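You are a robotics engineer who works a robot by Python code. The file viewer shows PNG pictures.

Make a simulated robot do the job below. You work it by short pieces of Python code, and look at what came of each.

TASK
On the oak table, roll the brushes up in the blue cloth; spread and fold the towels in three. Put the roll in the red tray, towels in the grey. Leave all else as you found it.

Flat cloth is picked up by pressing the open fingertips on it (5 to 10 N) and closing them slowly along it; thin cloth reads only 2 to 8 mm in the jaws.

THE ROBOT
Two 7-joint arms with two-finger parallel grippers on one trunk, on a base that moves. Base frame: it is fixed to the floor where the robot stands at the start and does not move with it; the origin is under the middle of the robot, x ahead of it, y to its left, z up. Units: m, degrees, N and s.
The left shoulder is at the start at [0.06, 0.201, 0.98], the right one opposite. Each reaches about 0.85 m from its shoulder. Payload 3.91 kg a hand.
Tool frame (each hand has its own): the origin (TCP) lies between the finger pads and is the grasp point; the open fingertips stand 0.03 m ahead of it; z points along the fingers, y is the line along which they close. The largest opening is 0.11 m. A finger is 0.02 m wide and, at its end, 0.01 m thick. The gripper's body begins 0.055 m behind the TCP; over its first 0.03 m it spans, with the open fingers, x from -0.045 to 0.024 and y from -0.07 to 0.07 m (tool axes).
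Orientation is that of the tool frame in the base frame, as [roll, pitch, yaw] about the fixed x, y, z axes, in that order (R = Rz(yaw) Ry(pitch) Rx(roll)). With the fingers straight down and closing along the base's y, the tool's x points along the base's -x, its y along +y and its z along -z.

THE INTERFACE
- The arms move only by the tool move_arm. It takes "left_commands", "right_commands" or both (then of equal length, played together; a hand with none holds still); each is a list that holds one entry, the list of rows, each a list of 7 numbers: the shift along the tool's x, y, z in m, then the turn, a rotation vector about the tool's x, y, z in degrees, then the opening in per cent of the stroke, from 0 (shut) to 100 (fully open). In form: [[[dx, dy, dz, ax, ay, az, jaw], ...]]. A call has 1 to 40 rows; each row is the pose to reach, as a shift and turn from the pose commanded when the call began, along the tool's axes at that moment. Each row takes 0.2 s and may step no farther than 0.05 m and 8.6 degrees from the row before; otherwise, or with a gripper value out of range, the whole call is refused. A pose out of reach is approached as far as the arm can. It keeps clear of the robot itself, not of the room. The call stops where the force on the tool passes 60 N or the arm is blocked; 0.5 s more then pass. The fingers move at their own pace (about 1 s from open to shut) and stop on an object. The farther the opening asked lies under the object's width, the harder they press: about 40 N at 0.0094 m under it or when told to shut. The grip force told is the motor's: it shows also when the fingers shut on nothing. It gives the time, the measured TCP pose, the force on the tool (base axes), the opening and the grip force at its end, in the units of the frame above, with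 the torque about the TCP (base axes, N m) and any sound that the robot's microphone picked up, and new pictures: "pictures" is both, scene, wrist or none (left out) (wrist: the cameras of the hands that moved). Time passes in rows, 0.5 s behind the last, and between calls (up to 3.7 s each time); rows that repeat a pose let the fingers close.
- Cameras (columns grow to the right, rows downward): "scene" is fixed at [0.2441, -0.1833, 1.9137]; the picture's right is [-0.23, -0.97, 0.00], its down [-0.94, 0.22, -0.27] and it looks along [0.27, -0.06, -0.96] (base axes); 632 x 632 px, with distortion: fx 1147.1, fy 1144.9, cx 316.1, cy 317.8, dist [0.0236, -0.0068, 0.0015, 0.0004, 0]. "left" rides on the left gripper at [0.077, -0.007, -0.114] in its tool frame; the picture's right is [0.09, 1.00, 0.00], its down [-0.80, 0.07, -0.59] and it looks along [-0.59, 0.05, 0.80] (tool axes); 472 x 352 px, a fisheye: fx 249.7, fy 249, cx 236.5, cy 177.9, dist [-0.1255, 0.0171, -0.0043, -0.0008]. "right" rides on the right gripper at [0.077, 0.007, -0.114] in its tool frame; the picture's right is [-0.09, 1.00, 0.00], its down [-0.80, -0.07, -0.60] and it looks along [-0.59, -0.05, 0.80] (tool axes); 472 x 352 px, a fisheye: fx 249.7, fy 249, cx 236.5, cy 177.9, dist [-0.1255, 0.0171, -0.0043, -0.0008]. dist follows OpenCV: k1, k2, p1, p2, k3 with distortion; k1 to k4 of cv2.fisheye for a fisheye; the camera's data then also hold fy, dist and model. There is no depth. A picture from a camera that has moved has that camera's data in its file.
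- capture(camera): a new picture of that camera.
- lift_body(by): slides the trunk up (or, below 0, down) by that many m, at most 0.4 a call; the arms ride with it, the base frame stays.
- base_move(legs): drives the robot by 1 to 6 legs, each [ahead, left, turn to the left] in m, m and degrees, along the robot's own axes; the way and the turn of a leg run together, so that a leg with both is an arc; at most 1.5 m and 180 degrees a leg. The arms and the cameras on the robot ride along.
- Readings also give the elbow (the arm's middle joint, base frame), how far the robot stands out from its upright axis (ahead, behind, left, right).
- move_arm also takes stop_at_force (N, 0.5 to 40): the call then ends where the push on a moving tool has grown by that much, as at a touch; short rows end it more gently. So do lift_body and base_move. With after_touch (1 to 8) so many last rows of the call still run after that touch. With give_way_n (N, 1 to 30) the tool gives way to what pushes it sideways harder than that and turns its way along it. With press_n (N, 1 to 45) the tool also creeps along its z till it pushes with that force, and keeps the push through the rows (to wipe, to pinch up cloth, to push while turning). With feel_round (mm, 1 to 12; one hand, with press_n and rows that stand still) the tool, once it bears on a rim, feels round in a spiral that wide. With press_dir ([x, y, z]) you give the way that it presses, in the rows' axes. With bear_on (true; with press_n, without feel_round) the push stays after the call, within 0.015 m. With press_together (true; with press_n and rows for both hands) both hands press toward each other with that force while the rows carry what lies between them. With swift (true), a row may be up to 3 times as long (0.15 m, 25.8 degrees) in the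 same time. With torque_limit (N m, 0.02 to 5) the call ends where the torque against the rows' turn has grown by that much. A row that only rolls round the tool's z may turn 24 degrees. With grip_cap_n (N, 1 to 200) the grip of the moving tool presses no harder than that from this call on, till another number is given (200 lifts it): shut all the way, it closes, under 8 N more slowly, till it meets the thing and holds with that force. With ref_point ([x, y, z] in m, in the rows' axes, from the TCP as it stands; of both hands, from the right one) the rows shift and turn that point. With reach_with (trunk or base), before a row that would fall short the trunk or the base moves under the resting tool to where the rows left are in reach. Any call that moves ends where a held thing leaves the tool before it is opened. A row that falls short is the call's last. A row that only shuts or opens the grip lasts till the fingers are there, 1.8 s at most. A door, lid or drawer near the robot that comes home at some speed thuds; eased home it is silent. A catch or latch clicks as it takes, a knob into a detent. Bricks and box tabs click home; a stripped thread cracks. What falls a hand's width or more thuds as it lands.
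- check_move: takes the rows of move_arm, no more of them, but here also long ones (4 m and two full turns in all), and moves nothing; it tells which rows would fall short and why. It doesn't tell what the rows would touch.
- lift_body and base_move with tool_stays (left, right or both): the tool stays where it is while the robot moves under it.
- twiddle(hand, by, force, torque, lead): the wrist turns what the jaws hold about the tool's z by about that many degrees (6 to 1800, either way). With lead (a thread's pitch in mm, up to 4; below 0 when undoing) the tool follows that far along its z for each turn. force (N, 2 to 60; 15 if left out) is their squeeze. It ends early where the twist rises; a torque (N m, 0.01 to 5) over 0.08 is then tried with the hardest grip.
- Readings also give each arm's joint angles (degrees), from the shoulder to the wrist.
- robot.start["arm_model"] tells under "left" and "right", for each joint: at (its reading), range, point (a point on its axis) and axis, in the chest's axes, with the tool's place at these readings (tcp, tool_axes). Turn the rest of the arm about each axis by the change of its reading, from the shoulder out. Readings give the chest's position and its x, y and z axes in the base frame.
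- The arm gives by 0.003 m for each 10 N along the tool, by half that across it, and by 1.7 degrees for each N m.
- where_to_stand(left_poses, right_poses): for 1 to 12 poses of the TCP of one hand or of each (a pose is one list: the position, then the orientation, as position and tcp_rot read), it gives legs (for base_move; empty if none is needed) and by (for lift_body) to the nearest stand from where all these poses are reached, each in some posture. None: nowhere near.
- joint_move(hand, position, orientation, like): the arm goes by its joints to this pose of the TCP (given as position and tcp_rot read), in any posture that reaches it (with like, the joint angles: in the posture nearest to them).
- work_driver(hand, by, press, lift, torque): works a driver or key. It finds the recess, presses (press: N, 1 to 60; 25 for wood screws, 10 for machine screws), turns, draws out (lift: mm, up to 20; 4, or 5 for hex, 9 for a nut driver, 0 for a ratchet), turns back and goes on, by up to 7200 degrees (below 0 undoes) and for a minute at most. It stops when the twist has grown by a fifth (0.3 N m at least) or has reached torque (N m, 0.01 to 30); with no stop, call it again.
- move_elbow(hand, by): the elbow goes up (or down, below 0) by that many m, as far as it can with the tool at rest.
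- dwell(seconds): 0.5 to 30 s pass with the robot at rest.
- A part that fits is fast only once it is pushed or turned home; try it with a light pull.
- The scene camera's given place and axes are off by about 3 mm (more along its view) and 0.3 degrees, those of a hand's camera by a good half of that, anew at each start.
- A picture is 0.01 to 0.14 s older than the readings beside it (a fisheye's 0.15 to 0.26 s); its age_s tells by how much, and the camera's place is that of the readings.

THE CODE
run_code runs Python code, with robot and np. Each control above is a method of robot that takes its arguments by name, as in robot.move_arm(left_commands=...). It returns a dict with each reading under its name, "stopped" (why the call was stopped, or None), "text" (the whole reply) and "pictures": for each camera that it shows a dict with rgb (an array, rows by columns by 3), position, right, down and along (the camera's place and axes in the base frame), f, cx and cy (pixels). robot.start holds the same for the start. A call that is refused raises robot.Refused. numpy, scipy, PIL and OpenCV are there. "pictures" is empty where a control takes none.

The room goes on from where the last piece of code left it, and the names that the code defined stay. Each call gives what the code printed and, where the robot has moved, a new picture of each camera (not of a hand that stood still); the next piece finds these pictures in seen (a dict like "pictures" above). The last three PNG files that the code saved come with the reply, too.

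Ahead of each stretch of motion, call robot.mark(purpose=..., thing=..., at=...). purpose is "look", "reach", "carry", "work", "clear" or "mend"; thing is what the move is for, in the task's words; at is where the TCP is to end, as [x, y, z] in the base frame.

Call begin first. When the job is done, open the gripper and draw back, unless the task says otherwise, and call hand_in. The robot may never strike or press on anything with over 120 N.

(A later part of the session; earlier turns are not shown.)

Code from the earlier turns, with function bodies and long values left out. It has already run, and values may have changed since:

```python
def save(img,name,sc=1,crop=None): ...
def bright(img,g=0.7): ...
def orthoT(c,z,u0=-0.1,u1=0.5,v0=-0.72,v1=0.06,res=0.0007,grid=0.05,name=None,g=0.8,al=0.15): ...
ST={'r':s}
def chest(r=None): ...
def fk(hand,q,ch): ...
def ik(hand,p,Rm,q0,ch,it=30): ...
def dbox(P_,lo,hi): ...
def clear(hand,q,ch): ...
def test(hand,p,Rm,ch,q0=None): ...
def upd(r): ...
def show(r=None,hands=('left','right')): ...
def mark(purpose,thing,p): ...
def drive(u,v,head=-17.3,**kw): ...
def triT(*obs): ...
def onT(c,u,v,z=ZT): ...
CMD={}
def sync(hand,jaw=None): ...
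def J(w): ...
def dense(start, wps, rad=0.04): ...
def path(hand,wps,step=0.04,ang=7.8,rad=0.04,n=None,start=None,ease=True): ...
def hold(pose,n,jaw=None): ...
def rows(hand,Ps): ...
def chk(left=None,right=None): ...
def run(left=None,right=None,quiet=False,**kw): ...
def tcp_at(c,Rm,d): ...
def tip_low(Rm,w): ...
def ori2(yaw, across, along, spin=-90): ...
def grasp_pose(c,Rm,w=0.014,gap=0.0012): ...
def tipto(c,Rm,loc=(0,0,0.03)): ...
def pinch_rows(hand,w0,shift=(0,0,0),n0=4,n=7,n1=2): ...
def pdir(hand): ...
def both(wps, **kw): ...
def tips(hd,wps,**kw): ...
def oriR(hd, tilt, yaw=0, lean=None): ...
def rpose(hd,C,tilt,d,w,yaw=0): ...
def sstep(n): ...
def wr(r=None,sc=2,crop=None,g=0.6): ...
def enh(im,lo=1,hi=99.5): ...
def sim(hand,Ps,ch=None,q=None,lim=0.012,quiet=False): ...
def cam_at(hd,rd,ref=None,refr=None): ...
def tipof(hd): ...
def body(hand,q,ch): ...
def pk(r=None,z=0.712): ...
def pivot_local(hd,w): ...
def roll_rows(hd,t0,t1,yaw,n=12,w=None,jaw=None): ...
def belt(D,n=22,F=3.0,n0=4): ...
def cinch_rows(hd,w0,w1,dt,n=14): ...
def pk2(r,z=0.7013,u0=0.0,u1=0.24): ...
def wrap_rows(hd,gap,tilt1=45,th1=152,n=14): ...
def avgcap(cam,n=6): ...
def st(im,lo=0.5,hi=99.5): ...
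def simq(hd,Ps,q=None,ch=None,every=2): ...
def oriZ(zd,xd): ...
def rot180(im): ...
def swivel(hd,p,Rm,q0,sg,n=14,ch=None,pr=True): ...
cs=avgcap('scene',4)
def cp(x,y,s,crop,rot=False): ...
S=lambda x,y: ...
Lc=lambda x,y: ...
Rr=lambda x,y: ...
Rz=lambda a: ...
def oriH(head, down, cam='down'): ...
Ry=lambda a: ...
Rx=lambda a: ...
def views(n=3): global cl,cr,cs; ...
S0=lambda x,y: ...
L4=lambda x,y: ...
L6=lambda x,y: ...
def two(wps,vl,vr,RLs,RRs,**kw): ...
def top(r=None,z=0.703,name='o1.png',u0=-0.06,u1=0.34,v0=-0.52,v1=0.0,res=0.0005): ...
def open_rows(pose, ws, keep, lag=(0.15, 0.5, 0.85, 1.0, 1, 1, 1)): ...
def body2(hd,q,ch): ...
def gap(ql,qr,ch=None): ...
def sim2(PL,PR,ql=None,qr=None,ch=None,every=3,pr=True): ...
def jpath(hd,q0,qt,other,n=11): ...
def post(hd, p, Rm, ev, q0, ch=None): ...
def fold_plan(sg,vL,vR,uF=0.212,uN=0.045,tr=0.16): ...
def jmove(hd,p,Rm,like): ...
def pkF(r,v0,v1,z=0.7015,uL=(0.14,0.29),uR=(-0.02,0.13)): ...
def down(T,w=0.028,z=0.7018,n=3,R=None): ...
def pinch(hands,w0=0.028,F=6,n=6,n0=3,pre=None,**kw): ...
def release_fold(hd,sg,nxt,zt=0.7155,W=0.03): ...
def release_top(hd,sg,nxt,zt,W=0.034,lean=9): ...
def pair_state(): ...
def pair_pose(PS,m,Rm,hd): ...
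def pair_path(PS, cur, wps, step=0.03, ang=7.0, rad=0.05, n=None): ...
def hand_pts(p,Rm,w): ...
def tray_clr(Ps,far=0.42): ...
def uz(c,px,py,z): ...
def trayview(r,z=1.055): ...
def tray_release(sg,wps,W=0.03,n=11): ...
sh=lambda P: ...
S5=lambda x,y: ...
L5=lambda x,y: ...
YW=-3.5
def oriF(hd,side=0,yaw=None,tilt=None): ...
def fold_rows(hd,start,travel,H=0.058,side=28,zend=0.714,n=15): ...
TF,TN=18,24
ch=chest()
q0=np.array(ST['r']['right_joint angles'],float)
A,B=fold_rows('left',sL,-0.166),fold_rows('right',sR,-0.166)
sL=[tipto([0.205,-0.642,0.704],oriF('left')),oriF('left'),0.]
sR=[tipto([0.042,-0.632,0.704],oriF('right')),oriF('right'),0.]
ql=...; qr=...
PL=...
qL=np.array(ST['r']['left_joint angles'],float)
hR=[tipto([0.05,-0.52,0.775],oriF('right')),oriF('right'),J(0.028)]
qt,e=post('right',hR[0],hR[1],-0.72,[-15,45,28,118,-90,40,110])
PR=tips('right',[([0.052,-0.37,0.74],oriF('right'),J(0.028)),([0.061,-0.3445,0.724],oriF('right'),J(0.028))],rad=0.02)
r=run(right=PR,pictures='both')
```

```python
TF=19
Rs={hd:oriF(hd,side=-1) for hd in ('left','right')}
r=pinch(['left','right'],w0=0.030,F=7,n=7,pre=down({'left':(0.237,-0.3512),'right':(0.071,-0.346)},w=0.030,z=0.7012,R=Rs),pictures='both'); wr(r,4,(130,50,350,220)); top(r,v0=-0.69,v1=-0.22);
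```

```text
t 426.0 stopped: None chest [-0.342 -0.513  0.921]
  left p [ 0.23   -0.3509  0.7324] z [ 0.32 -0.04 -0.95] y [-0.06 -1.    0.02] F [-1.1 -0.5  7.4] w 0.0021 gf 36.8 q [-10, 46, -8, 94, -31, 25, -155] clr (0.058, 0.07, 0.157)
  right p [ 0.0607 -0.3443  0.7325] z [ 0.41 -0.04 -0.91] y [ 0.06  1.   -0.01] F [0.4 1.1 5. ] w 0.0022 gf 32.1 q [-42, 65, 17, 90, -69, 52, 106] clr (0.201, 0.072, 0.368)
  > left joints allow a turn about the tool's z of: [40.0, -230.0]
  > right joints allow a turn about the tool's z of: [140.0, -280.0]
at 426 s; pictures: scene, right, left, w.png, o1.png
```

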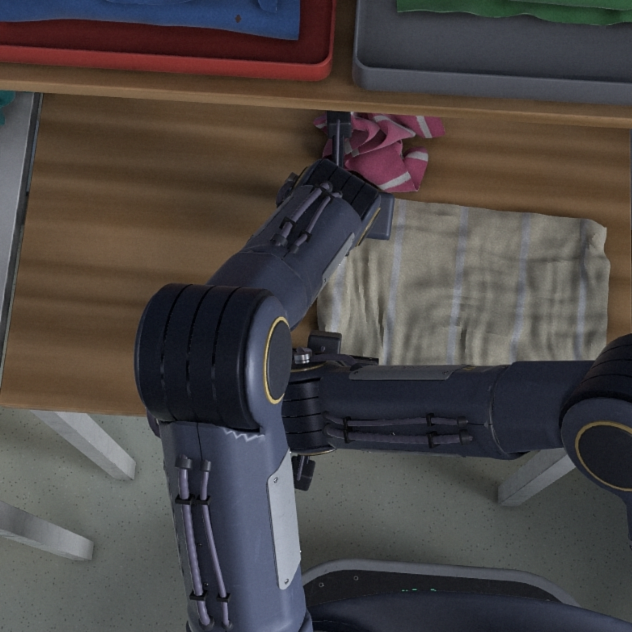

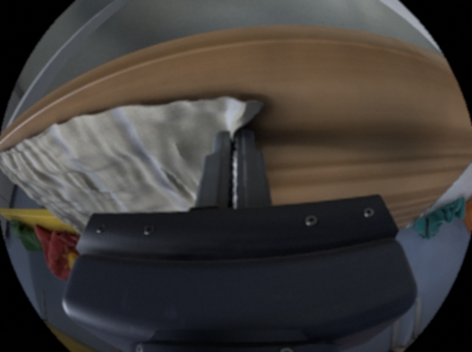

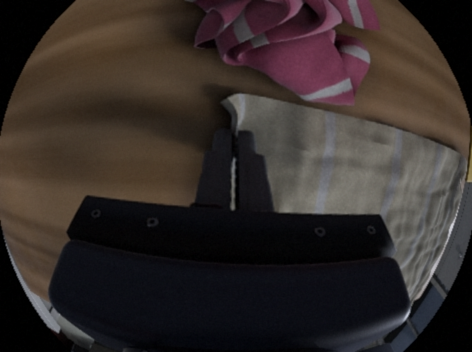

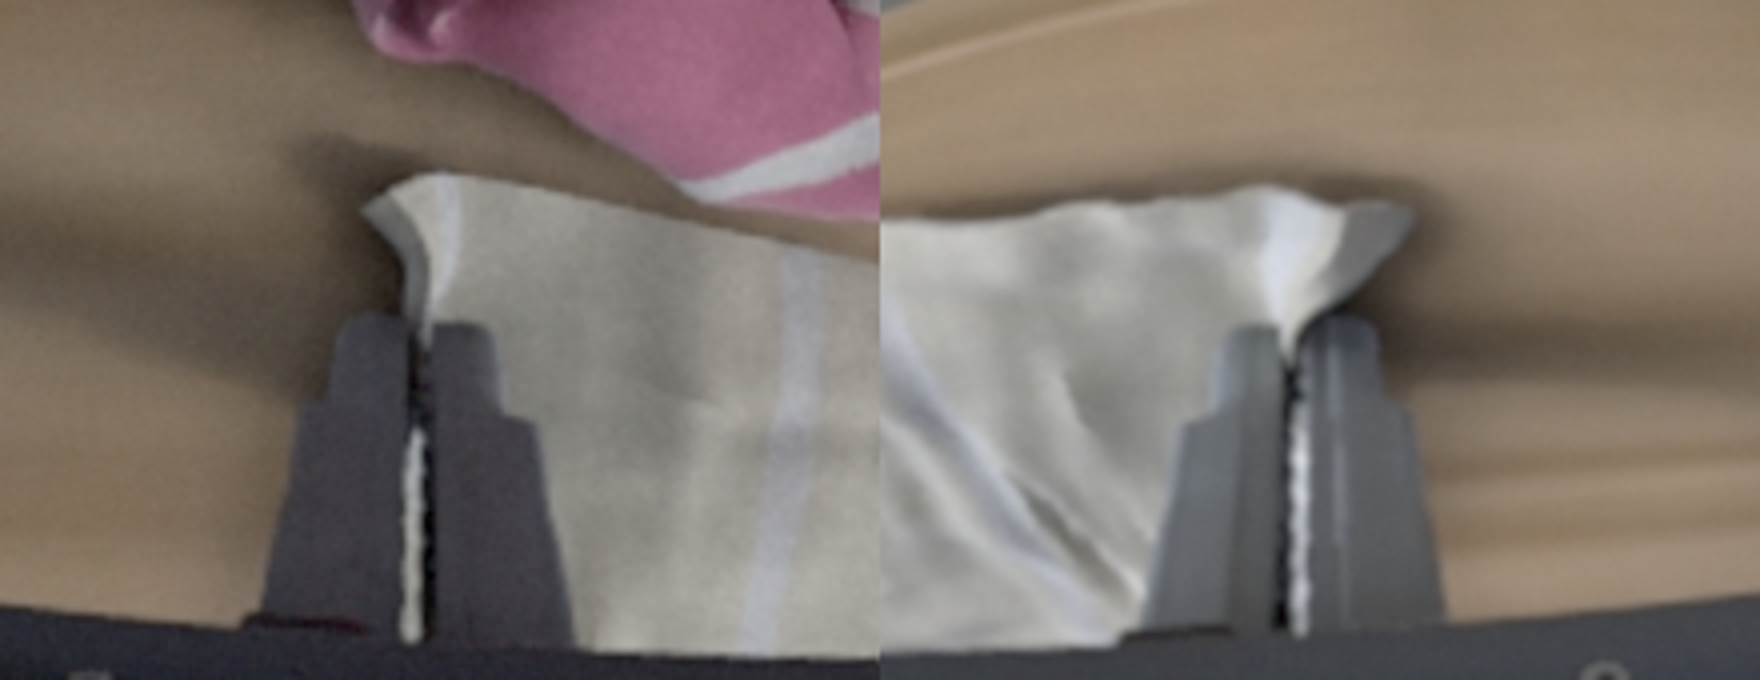

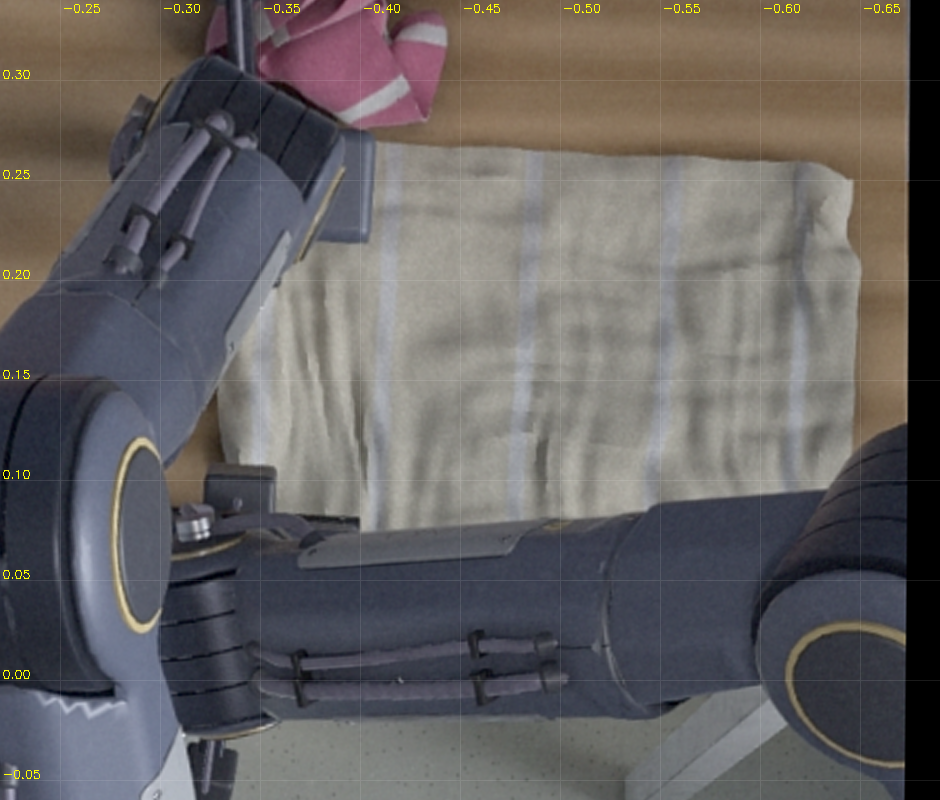

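```python
import inspect
print(YW,TF,TN,tipof('left'),tipof('right'))
views(); save(bright(cs['rgb']),'o1.png') if False else None
show()
```

```text
-3.5 19 24 [ 0.24028889 -0.351939    0.70188878] [ 0.07320064 -0.34565715  0.70378271]
t 426.0 stopped: None chest [-0.342 -0.513  0.921]
  left p [ 0.23   -0.3509  0.7324] z [ 0.32 -0.04 -0.95] y [-0.06 -1.    0.02] F [-1.1 -0.5  7.4] w 0.0021 gf 36.8 q [-10, 46, -8, 94, -31, 25, -155] clr (0.058, 0.07, 0.157)
  right p [ 0.0607 -0.3443  0.7325] z [ 0.41 -0.04 -0.91] y [ 0.06  1.   -0.01] F [0.4 1.1 5. ] w 0.0022 gf 32.1 q [-42, 65, 17, 90, -69, 52, 106] clr (0.201, 0.072, 0.368)
  > left joints allow a turn about the tool's z of: [40.0, -230.0]
  > right joints allow a turn about the tool's z of: [140.0, -280.0]
at 426 s; pictures: none, as the robot has not moved
```

```python
orthoT(cs,0.703,u0=-0.06,u1=0.46,v0=-0.72,v1=-0.2,res=0.0006,name='o1.png',g=0.7,al=0.1)
PL=fold_rows('left',CMD['left'],-0.165,H=0.057,zend=0.714); PR=fold_rows('right',CMD['right'],-0.165,H=0.057,zend=0.714)
sim2(PL,PR); chk(PL,PR)
```

```text
0 L [-10, 46, -8, 93, -30, 26, -155] (0.055, 0.073, 0.155) R [-42, 65, 17, 90, -68, 53, 105] (0.197, 0.077, 0.366) gap 0.034 err 0.0
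3 L [-18, 44, -11, 92, -32, 32, -151] (0.026, 0.109, 0.157) R [-39, 56, 18, 98, -68, 50, 105] (0.188, 0.112, 0.368) gap 0.026 err 0.0
6 L [-30, 48, -15, 88, -35, 40, -141] (0.016, 0.117, 0.161) R [-33, 45, 17, 111, -73, 39, 110] (0.19, 0.12, 0.372) gap 0.024 err 0.0
9 L [-39, 57, -17, 81, -37, 48, -134] (0.026, 0.099, 0.166) R [-27, 38, 12, 123, -89, 25, 122] (0.198, 0.102, 0.376) gap 0.026 err 0.0001
12 L [-43, 66, -19, 74, -38, 53, -130] (0.056, 0.059, 0.169) R [-11, 40, 17, 130, -129, 22, 153] (0.217, 0.061, 0.379) gap 0.033 err 0.0
14 L [-44, 70, -19, 72, -39, 55, -129] (0.072, 0.041, 0.17) R [-3, 44, 22, 131, -139, 25, 158] (0.211, 0.042, 0.379) gap 0.035 err 0.0
 => min gap 0.024 min clr [0.016 0.041 0.155] err 0.0002
 sim left 15 rows; min clr shelf/table/wall [0.016 0.041 0.155] at [ 6 14  0] err 0.0 q [-44, 70, -19, 72, -39, 55, -129]
 sim right 15 rows; min clr shelf/table/wall [0.188 0.042 0.366] at [ 3 14  0] err 0.0002 q [-3, 44, 22, 131, -139, 25, 158]
 check: every row is in reach
at 426 s; pictures: scene, o1.png
```

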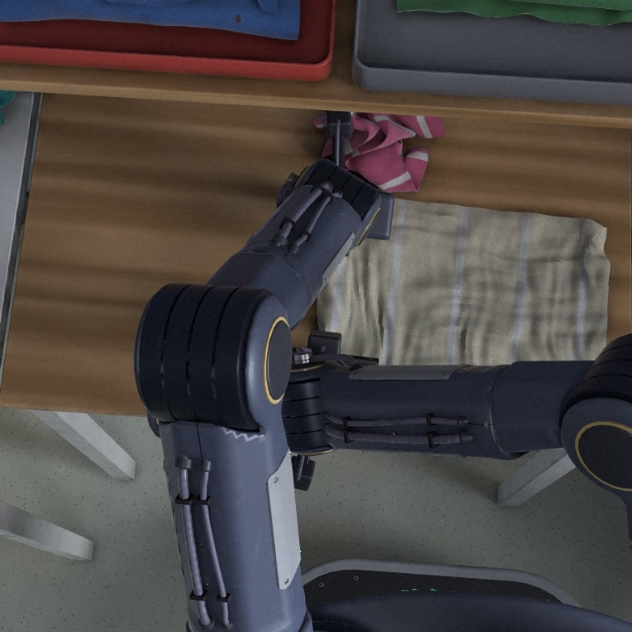

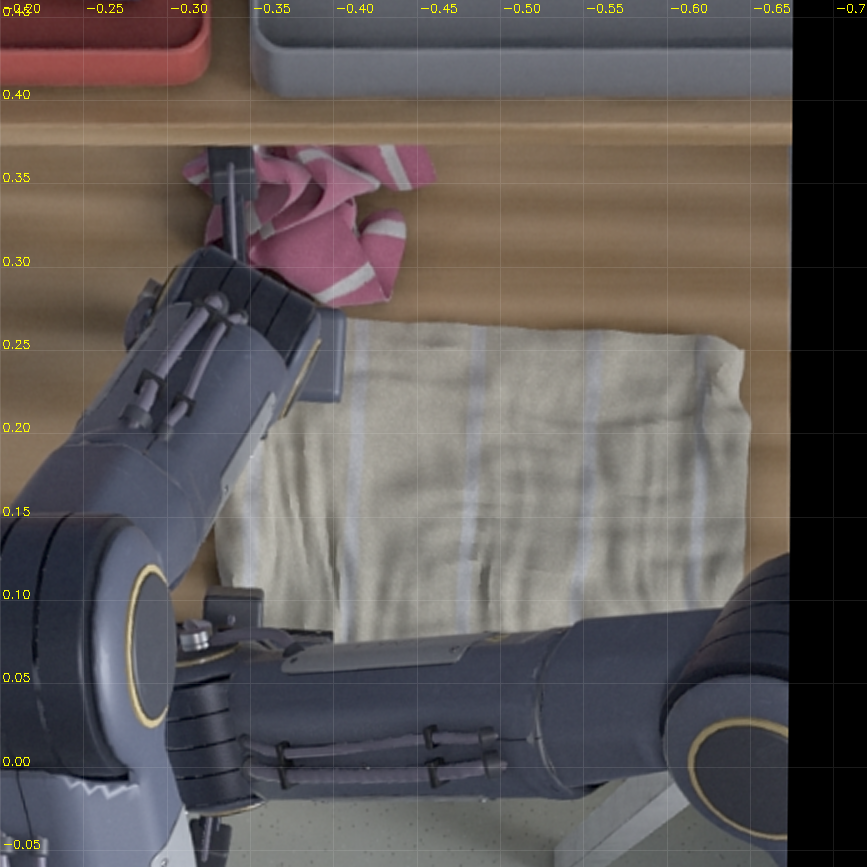

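```python
mark('work','beige towel: first fold',PL[-1][0])
r=run(left=PL,right=PR,pictures='both')
top(r,v0=-0.72,v1=-0.25)
pkF(r,-0.70,-0.42)
```

```text
t 430.1 stopped: None chest [-0.341 -0.514  0.92 ]
  left p [ 0.2188 -0.5292  0.7389] z [ 0.35  0.41 -0.84] y [-0.05 -0.89 -0.45] F [ 0.2 -0.9  1.5] w 0.0021 gf 36.6 q [-44, 69, -19, 73, -39, 54, -128] clr (0.072, 0.042, 0.172)
  right p [ 0.0505 -0.5229  0.7368] z [ 0.43  0.38 -0.82] y [0.06 0.89 0.45] F [0.4 1.  0.4] w 0.0022 gf 32.2 q [-1, 44, 24, 131, -135, 27, 154] clr (0.209, 0.042, 0.38)
  > left joints allow a turn about the tool's z of: [50.0, -170.0]
  > right joints allow a turn about the tool's z of: [80.0, -360.0]
at 430 s; pictures: scene, right, left, o1.png, o2.png
```

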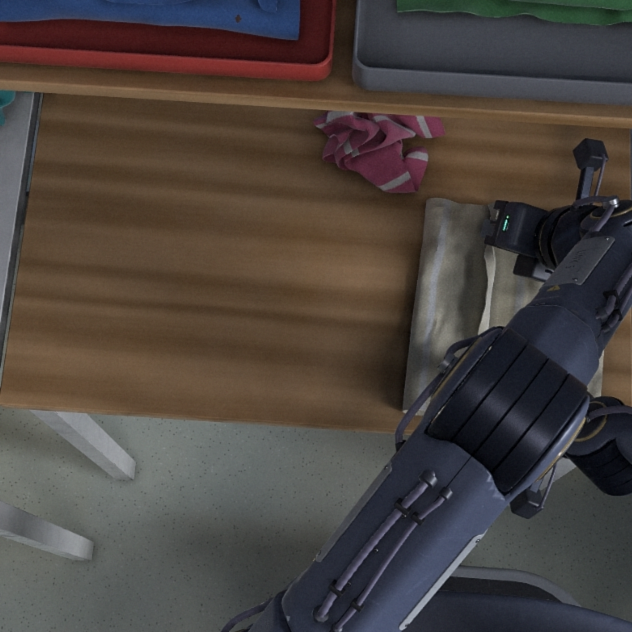

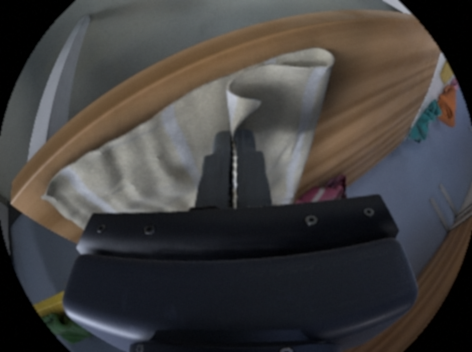

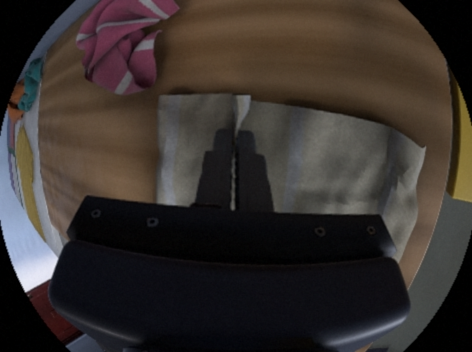

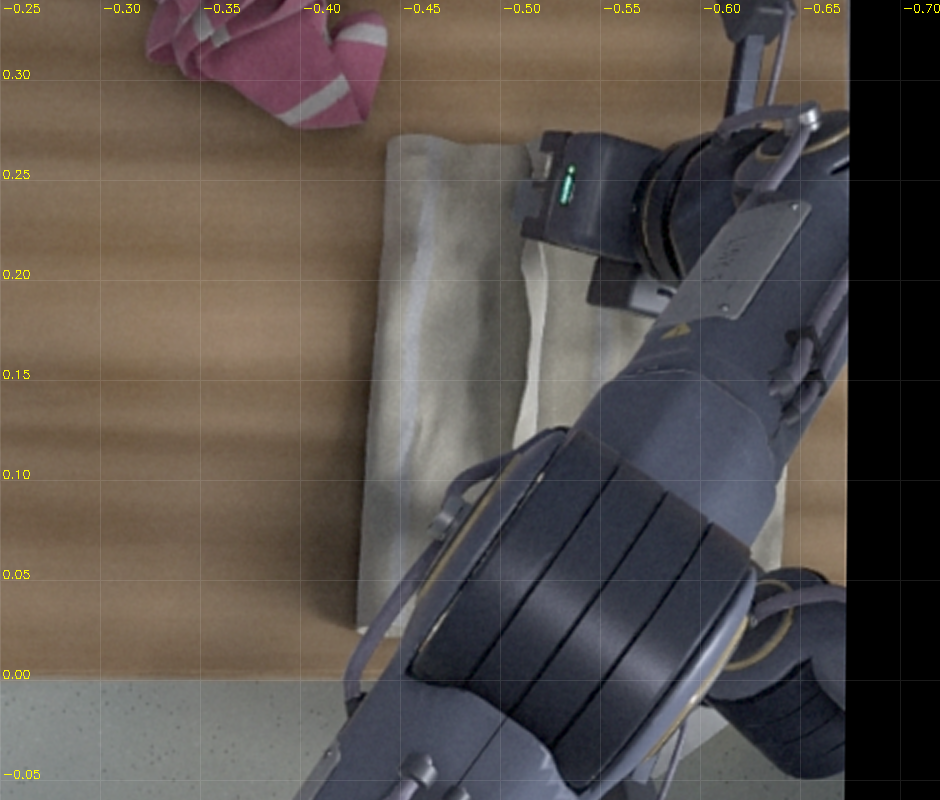

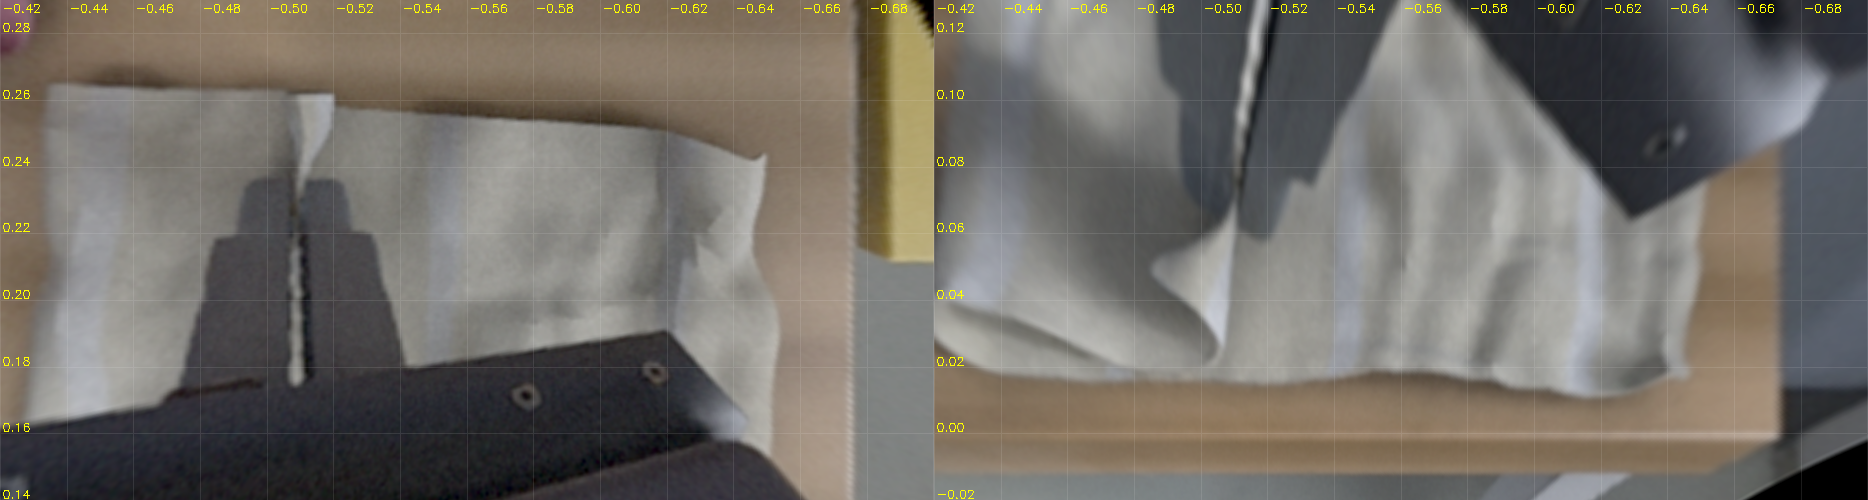

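```python
PL=release_fold('left',-1,[0.200,-0.640,0.722]); PR=release_fold('right',-1,[0.050,-0.634,0.722])
sim2(PL,PR); chk(PL,PR)
```

```text
0 L [-44, 69, -19, 73, -39, 55, -129] (0.07, 0.044, 0.171) R [-2, 44, 24, 131, -134, 26, 153] (0.21, 0.044, 0.379) gap 0.034 err 0.0001
3 L [-43, 67, -19, 75, -40, 54, -129] (0.065, 0.049, 0.17) R [-5, 44, 24, 130, -131, 26, 153] (0.21, 0.05, 0.378) gap 0.033 err 0.0
6 L [-37, 62, -12, 77, -34, 44, -131] (0.051, 0.072, 0.166) R [-24, 39, 6, 127, -97, 25, 123] (0.206, 0.073, 0.376) gap 0.035 err 0.0001
9 L [-38, 62, -8, 77, -30, 39, -129] (0.056, 0.085, 0.18) R [-25, 36, 2, 130, -91, 30, 113] (0.209, 0.087, 0.382) gap 0.033 err 0.0
12 L [-42, 65, -8, 74, -30, 41, -125] (0.065, 0.088, 0.195) R [-21, 32, -1, 134, -96, 27, 112] (0.215, 0.09, 0.389) gap 0.029 err 0.0001
 => min gap 0.029 min clr [0.05  0.044 0.166] err 0.0001
 sim left 13 rows; min clr shelf/table/wall [0.05  0.044 0.166] at [7 0 6] err 0.0 q [-42, 65, -8, 74, -30, 41, -125]
 sim right 13 rows; min clr shelf/table/wall [0.204 0.044 0.376] at [7 0 5] err 0.0001 q [-21, 32, -1, 134, -96, 27, 112]
 check: every row is in reach
at 430 s; pictures: scene
```

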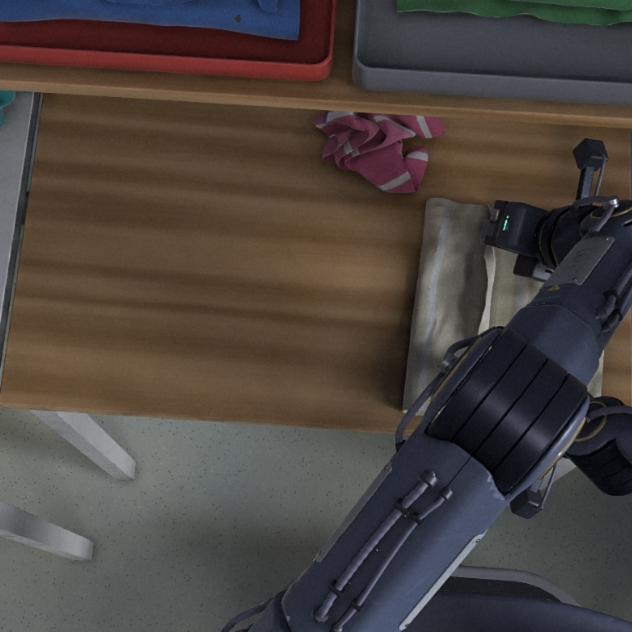

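```python
mark('reach','beige towel: right edge',PL[-1][0])
r=run(left=PL,right=PR,pictures='both')
top(r,v0=-0.72,v1=-0.25)
pkF(r,-0.70,-0.42)
```

```text
t 434.1 stopped: None chest [-0.341 -0.514  0.921]
  left p [ 0.19   -0.6379  0.7498] z [ 0.33 -0.02 -0.95] y [-0.06 -1.   -0.  ] F [ 0.1 -0.3  0.3] w 0.0271 gf 0.1 q [-42, 64, -8, 75, -30, 41, -125] clr (0.065, 0.088, 0.197)
  right p [ 0.0378 -0.6338  0.749 ] z [ 0.4  -0.01 -0.91] y [0.05 1.   0.01] F [0.3 1.  0. ] w 0.0298 gf 0.1 q [-13, 32, 8, 135, -97, 31, 111] clr (0.217, 0.091, 0.391)
  > left joints allow a turn about the tool's z of: [60.0, -210.0]
  > right joints allow a turn about the tool's z of: [60.0, -360.0]
at 434 s; pictures: scene, right, left, o1.png, o2.png
```

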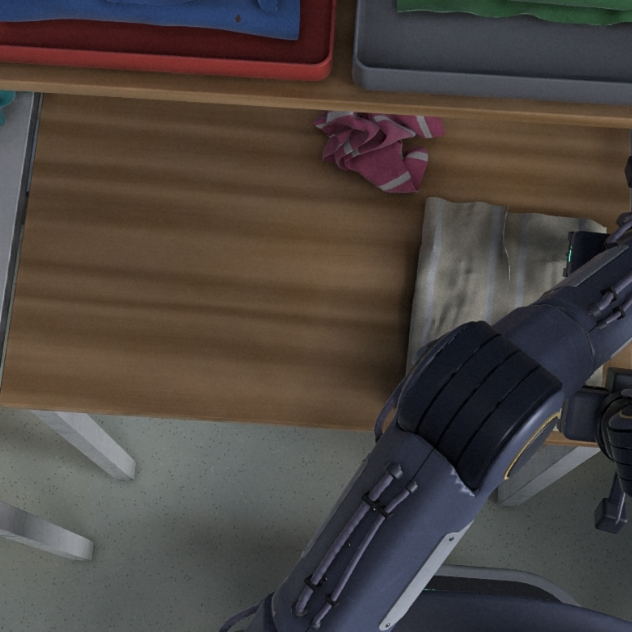

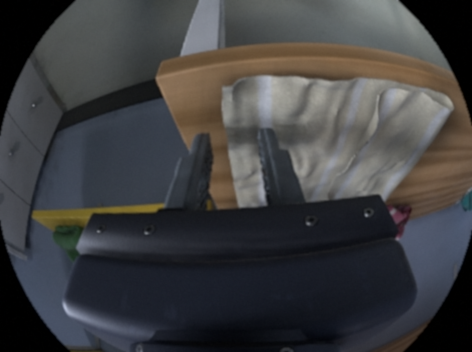

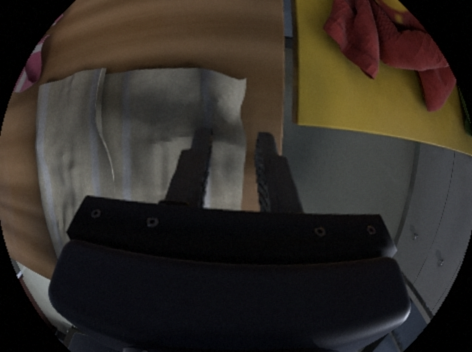

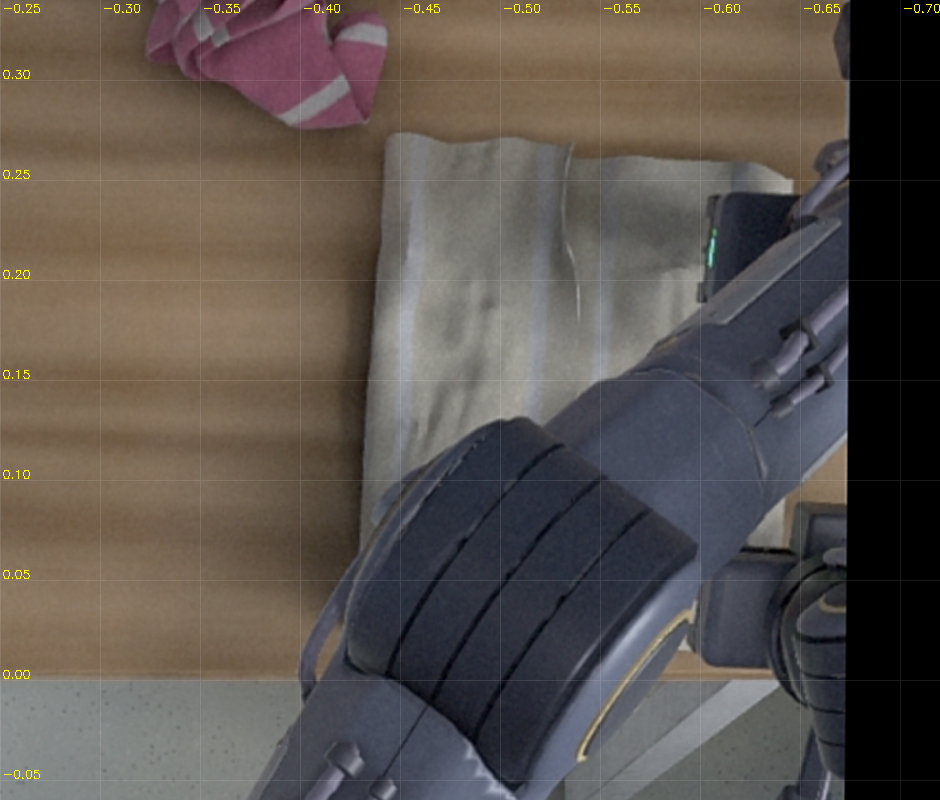

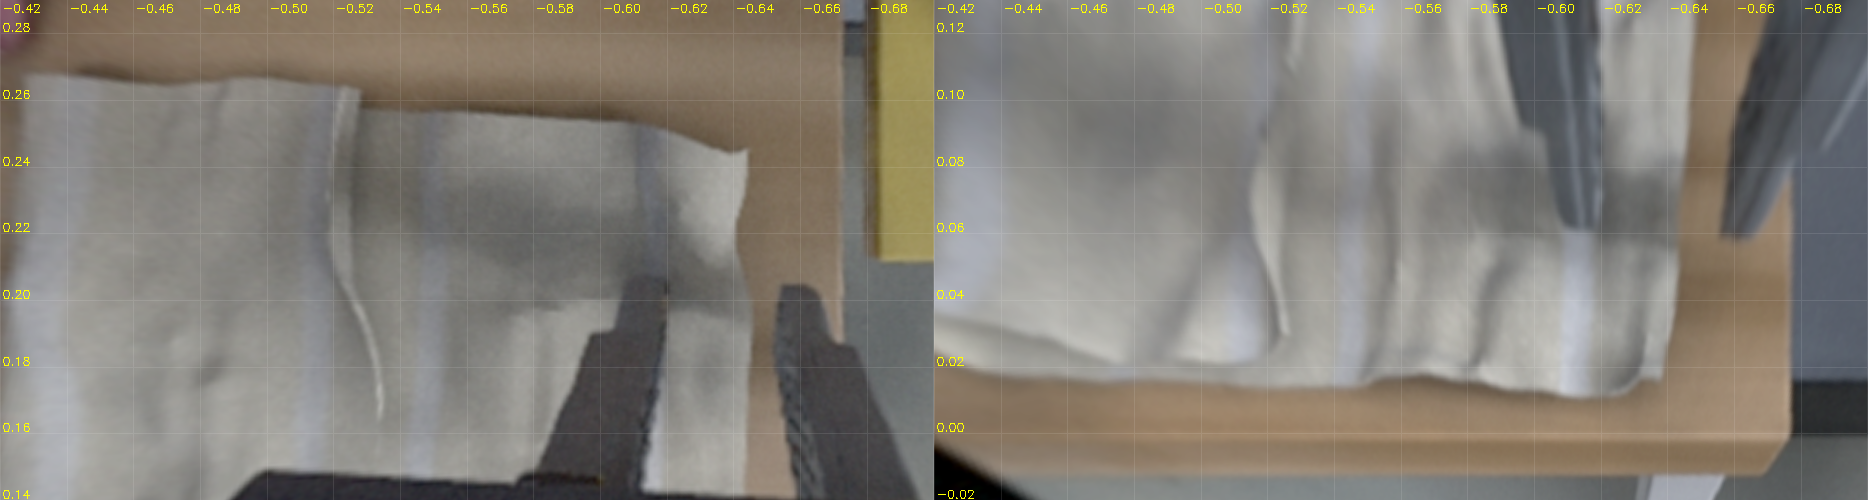

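```python
T={'left':(0.207,-0.6355),'right':(0.052,-0.633)}
PP=down(T,w=0.029,n=3,R={'left':oriF('left'),'right':oriF('right')})
mark('reach','beige towel: pinch right edge',PP['left'][-1][0])
r=pinch(('left','right'),w0=0.029,F=6,n=6,pre=PP,pictures='both')
pkF(r,-0.70,-0.42)
print(tipof('left'),tipof('right'))
```

```text
t 440.0 stopped: None chest [-0.342 -0.514  0.921]
  left p [ 0.1995 -0.6356  0.7324] z [ 0.33 -0.02 -0.94] y [-0.06 -1.   -0.  ] F [-0.6 -0.2  7.9] w 0.002 gf 37.5 q [-41, 67, -8, 73, -30, 40, -125] clr (0.073, 0.071, 0.188)
  right p [ 0.0414 -0.6318  0.7326] z [ 0.41 -0.03 -0.91] y [ 0.06  1.   -0.  ] F [0.8 1.8 4. ] w 0.0021 gf 36.9 q [-12, 36, 8, 134, -104, 32, 118] clr (0.221, 0.074, 0.387)
  > left joints allow a turn about the tool's z of: [60.0, -210.0]
  > right joints allow a turn about the tool's z of: [60.0, -360.0]
[ 0.20990859 -0.63614507  0.70181915] [ 0.05385058 -0.63284828  0.70419751]
at 440 s; pictures: scene, right, left, o2.png
```

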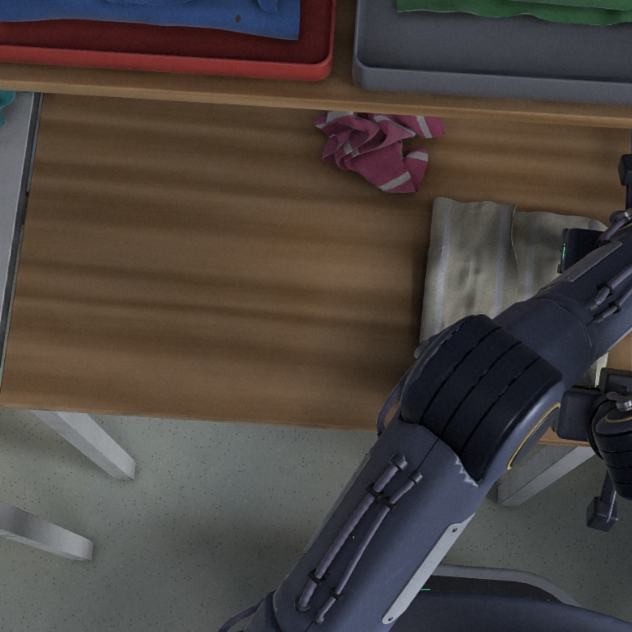

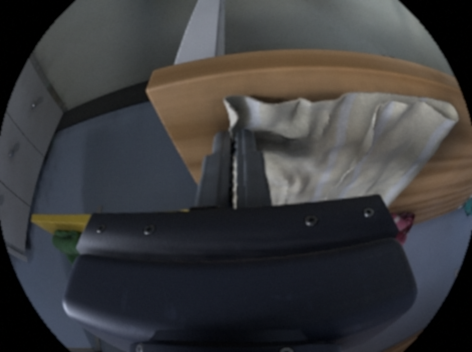

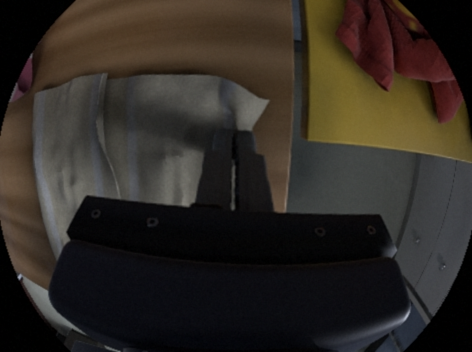

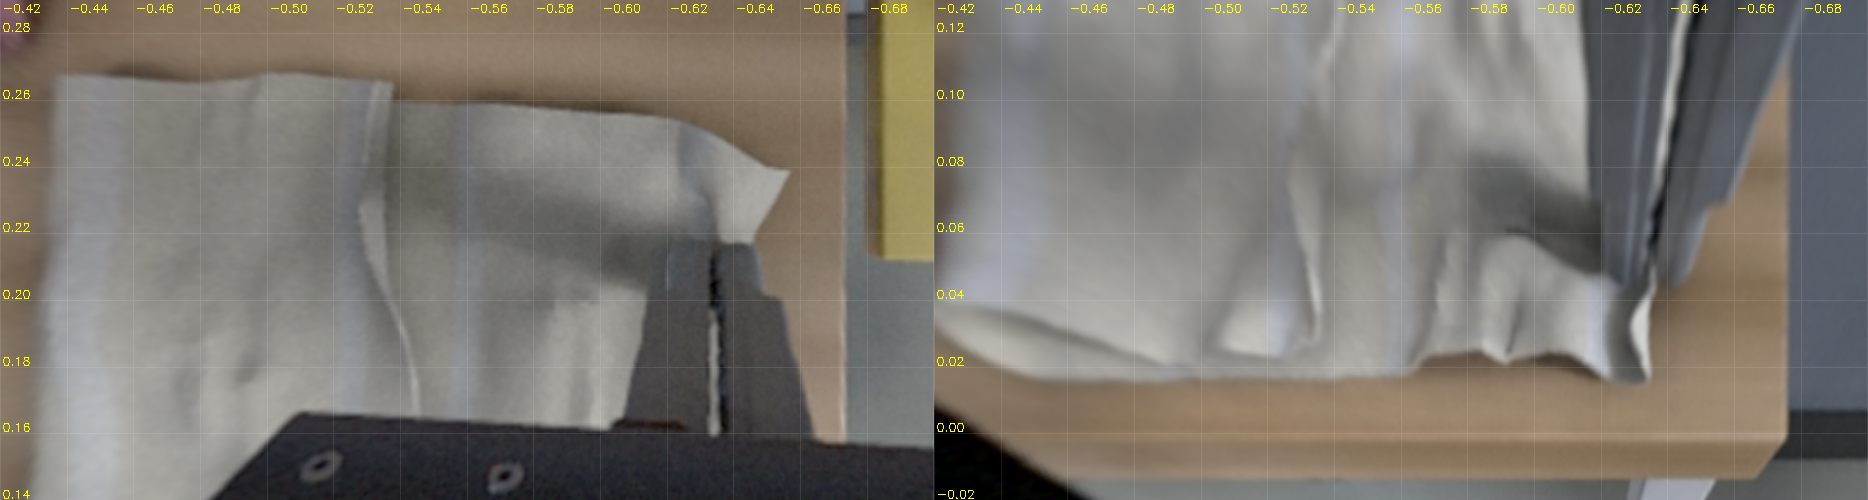

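```python
PL=fold_rows('left',CMD['left'],0.161,H=0.057,zend=0.719); PR=fold_rows('right',CMD['right'],0.165,H=0.057,zend=0.719)
sim2(PL,PR); chk(PL,PR)
```

```text
0 L [-41, 67, -8, 73, -30, 40, -126] (0.069, 0.074, 0.186) R [-13, 35, 8, 134, -101, 32, 115] (0.217, 0.079, 0.386) gap 0.033 err 0.0
3 L [-38, 59, -6, 78, -29, 39, -129] (0.042, 0.108, 0.184) R [-19, 31, 11, 130, -81, 38, 101] (0.203, 0.112, 0.384) gap 0.03 err 0.0
6 L [-28, 50, -2, 87, -27, 33, -137] (0.032, 0.118, 0.18) R [-28, 38, 15, 120, -70, 53, 96] (0.195, 0.121, 0.38) gap 0.029 err 0.0
9 L [-14, 45, 5, 93, -23, 26, -147] (0.04, 0.101, 0.175) R [-36, 49, 16, 108, -66, 64, 95] (0.193, 0.104, 0.376) gap 0.029 err 0.0
12 L [1, 47, 14, 96, -20, 20, -158] (0.065, 0.062, 0.172) R [-41, 60, 14, 98, -65, 71, 94] (0.201, 0.064, 0.374) gap 0.034 err 0.0
14 L [6, 49, 17, 96, -19, 18, -161] (0.076, 0.044, 0.171) R [-42, 64, 13, 96, -65, 72, 94] (0.207, 0.046, 0.374) gap 0.036 err 0.0001
 => min gap 0.028 min clr [0.032 0.044 0.171] err 0.0001
 sim left 15 rows; min clr shelf/table/wall [0.032 0.044 0.171] at [ 6 14 13] err 0.0001 q [6, 49, 17, 96, -19, 18, -161]
 sim right 15 rows; min clr shelf/table/wall [0.193 0.046 0.374] at [ 8 14 11] err 0.0001 q [-42, 64, 13, 96, -65, 72, 94]
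 check: every row is in reach
at 440 s; pictures: scene
```

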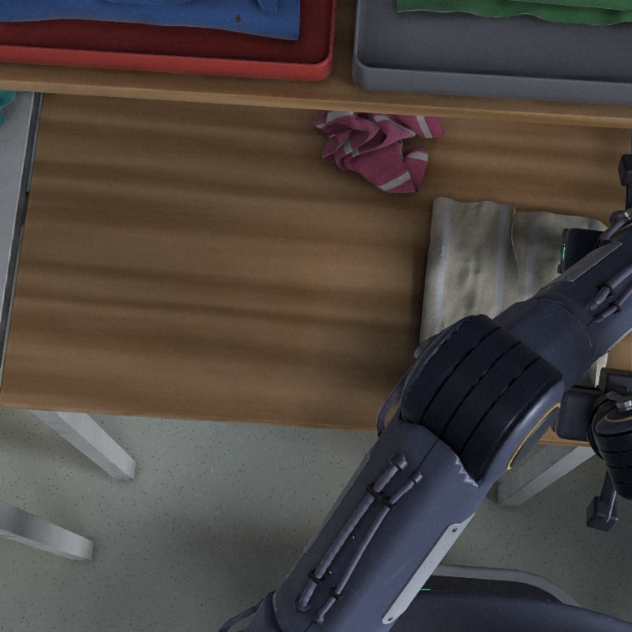

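```python
mark('work','beige towel: second fold',PL[-1][0])
r=run(left=PL,right=PR,pictures='both')
top(r,v0=-0.72,v1=-0.25)
pkF(r,-0.62,-0.36)
print(tipof('left'),tipof('right'))
```

```text
t 444.1 stopped: None chest [-0.341 -0.512  0.92 ]
  left p [ 0.2101 -0.461   0.7421] z [ 0.3  -0.46 -0.84] y [-0.05 -0.88  0.47] F [ 0.3 -0.3  0.5] w 0.0019 gf 35.9 q [9, 49, 21, 97, -27, 19, -154] clr (0.077, 0.043, 0.173)
  right p [ 0.0524 -0.4541  0.7425] z [ 0.38 -0.46 -0.8 ] y [ 0.05  0.88 -0.47] F [0.3 1.  0.5] w 0.0021 gf 36.5 q [-43, 63, 13, 96, -64, 72, 94] clr (0.208, 0.046, 0.375)
  > left joints allow a turn about the tool's z of: [50.0, -360.0]
  > right joints allow a turn about the tool's z of: [140.0, -270.0]
[ 0.21900752 -0.47483047  0.71702829] [ 0.06382921 -0.46771732  0.71835944]
at 444 s; pictures: scene, right, left, o1.png, o2.png
```

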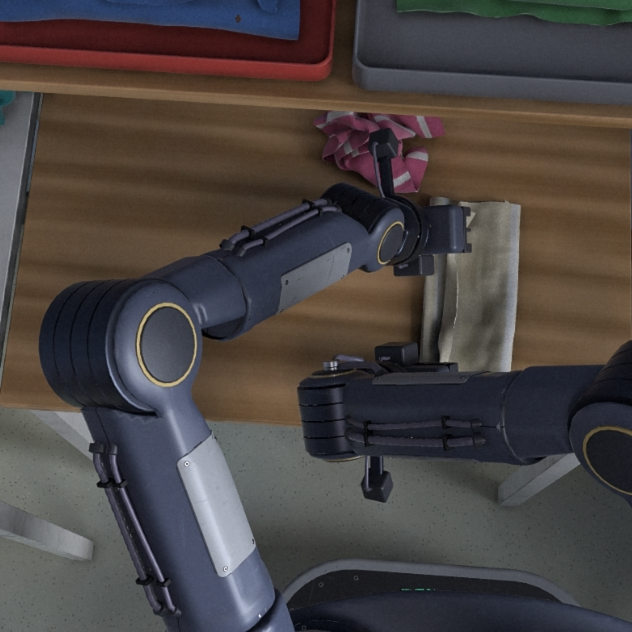

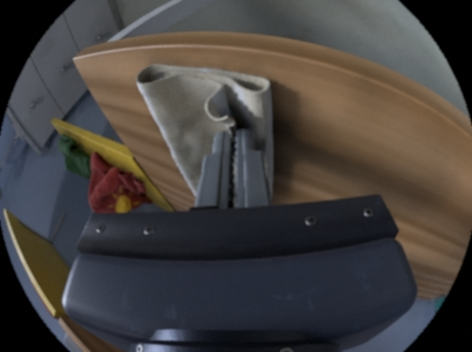

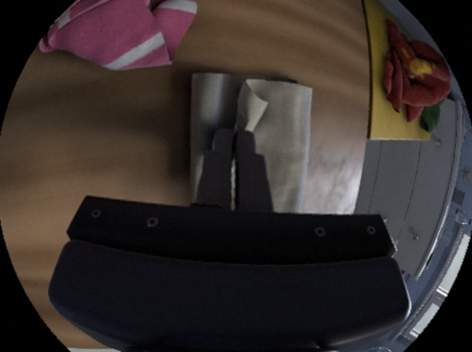

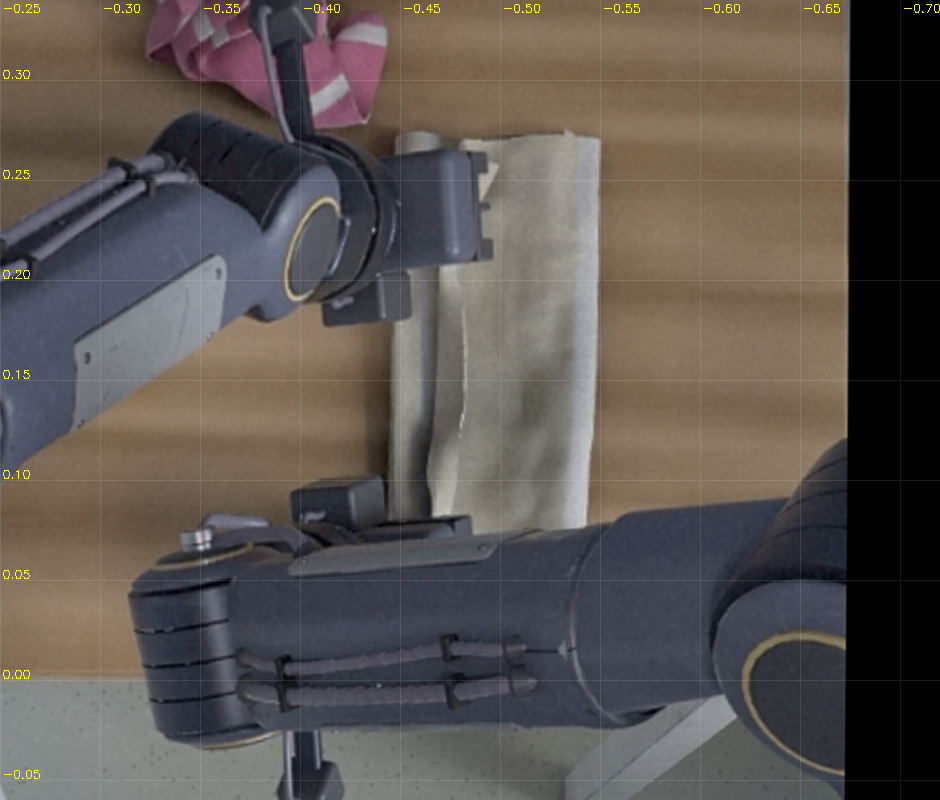

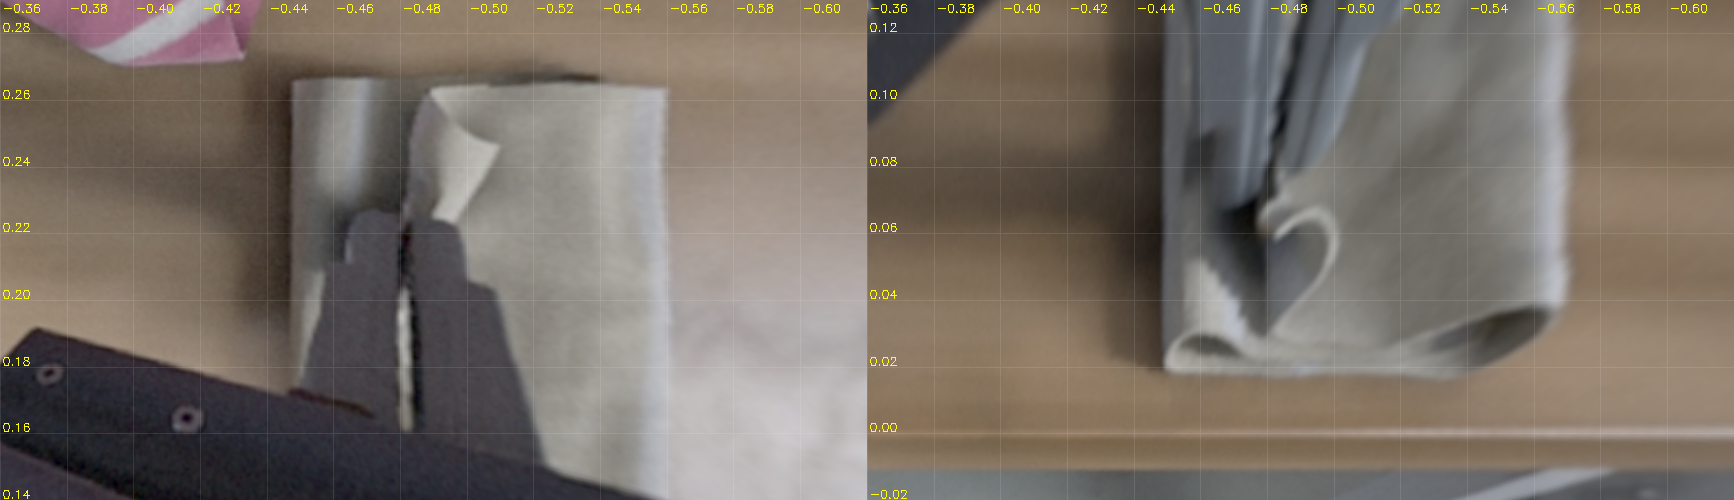

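```python
PL=release_top('left',1,[0.226,-0.460,0.738],0.716); PR=release_top('right',1,[0.062,-0.455,0.738],0.717)
sim2(PL,PR); chk(PL,PR)
for P in (PL,PR): print([ (round(float((p+Rm[:,2]*0.03)[1]),3),round(float(p[2]+tip_low(Rm,j*0.0011)),3)) for p,Rm,j in P])
```

```text
0 L [8, 50, 21, 96, -27, 20, -154] (0.076, 0.045, 0.171) R [-42, 63, 13, 96, -64, 72, 94] (0.206, 0.047, 0.373) gap 0.036 err 0.0
3 L [6, 49, 20, 96, -27, 20, -152] (0.072, 0.051, 0.172) R [-42, 61, 13, 99, -65, 71, 94] (0.204, 0.054, 0.374) gap 0.036 err 0.0
6 L [-6, 47, 7, 96, -32, 22, -145] (0.069, 0.062, 0.175) R [-40, 58, 14, 102, -68, 61, 100] (0.205, 0.065, 0.375) gap 0.034 err 0.0
9 L [-18, 47, -4, 95, -38, 28, -138] (0.056, 0.083, 0.176) R [-36, 54, 15, 107, -72, 49, 108] (0.202, 0.086, 0.375) gap 0.031 err 0.0
12 L [-14, 46, 2, 93, -34, 28, -142] (0.043, 0.091, 0.169) R [-37, 52, 16, 106, -69, 55, 102] (0.199, 0.094, 0.377) gap 0.036 err 0.0001
 => min gap 0.031 min clr [0.043 0.045 0.169] err 0.0001
 sim left 13 rows; min clr shelf/table/wall [0.043 0.045 0.169] at [12  0 12] err 0.0001 q [-14, 46, 2, 93, -34, 28, -142]
 sim right 13 rows; min clr shelf/table/wall [0.199 0.047 0.373] at [10  0  0] err 0.0001 q [-37, 52, 16, 106, -69, 55, 102]
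 check: every row is in reach
[(-0.477, 0.708), (-0.482, 0.708), (-0.488, 0.709), (-0.49, 0.71), (-0.484, 0.71), (-0.474, 0.709), (-0.463, 0.708), (-0.455, 0.709), (-0.447, 0.71), (-0.441, 0.716), (-0.448, 0.726), (-0.457, 0.729), (-0.46, 0.73)]
[(-0.47, 0.709), (-0.475, 0.708), (-0.48, 0.71), (-0.483, 0.711), (-0.477, 0.71), (-0.467, 0.709), (-0.457, 0.709), (-0.448, 0.709), (-0.44, 0.71), (-0.434, 0.717), (-0.441, 0.726), (-0.451, 0.729), (-0.455, 0.73)]
at 444 s; pictures: scene
```

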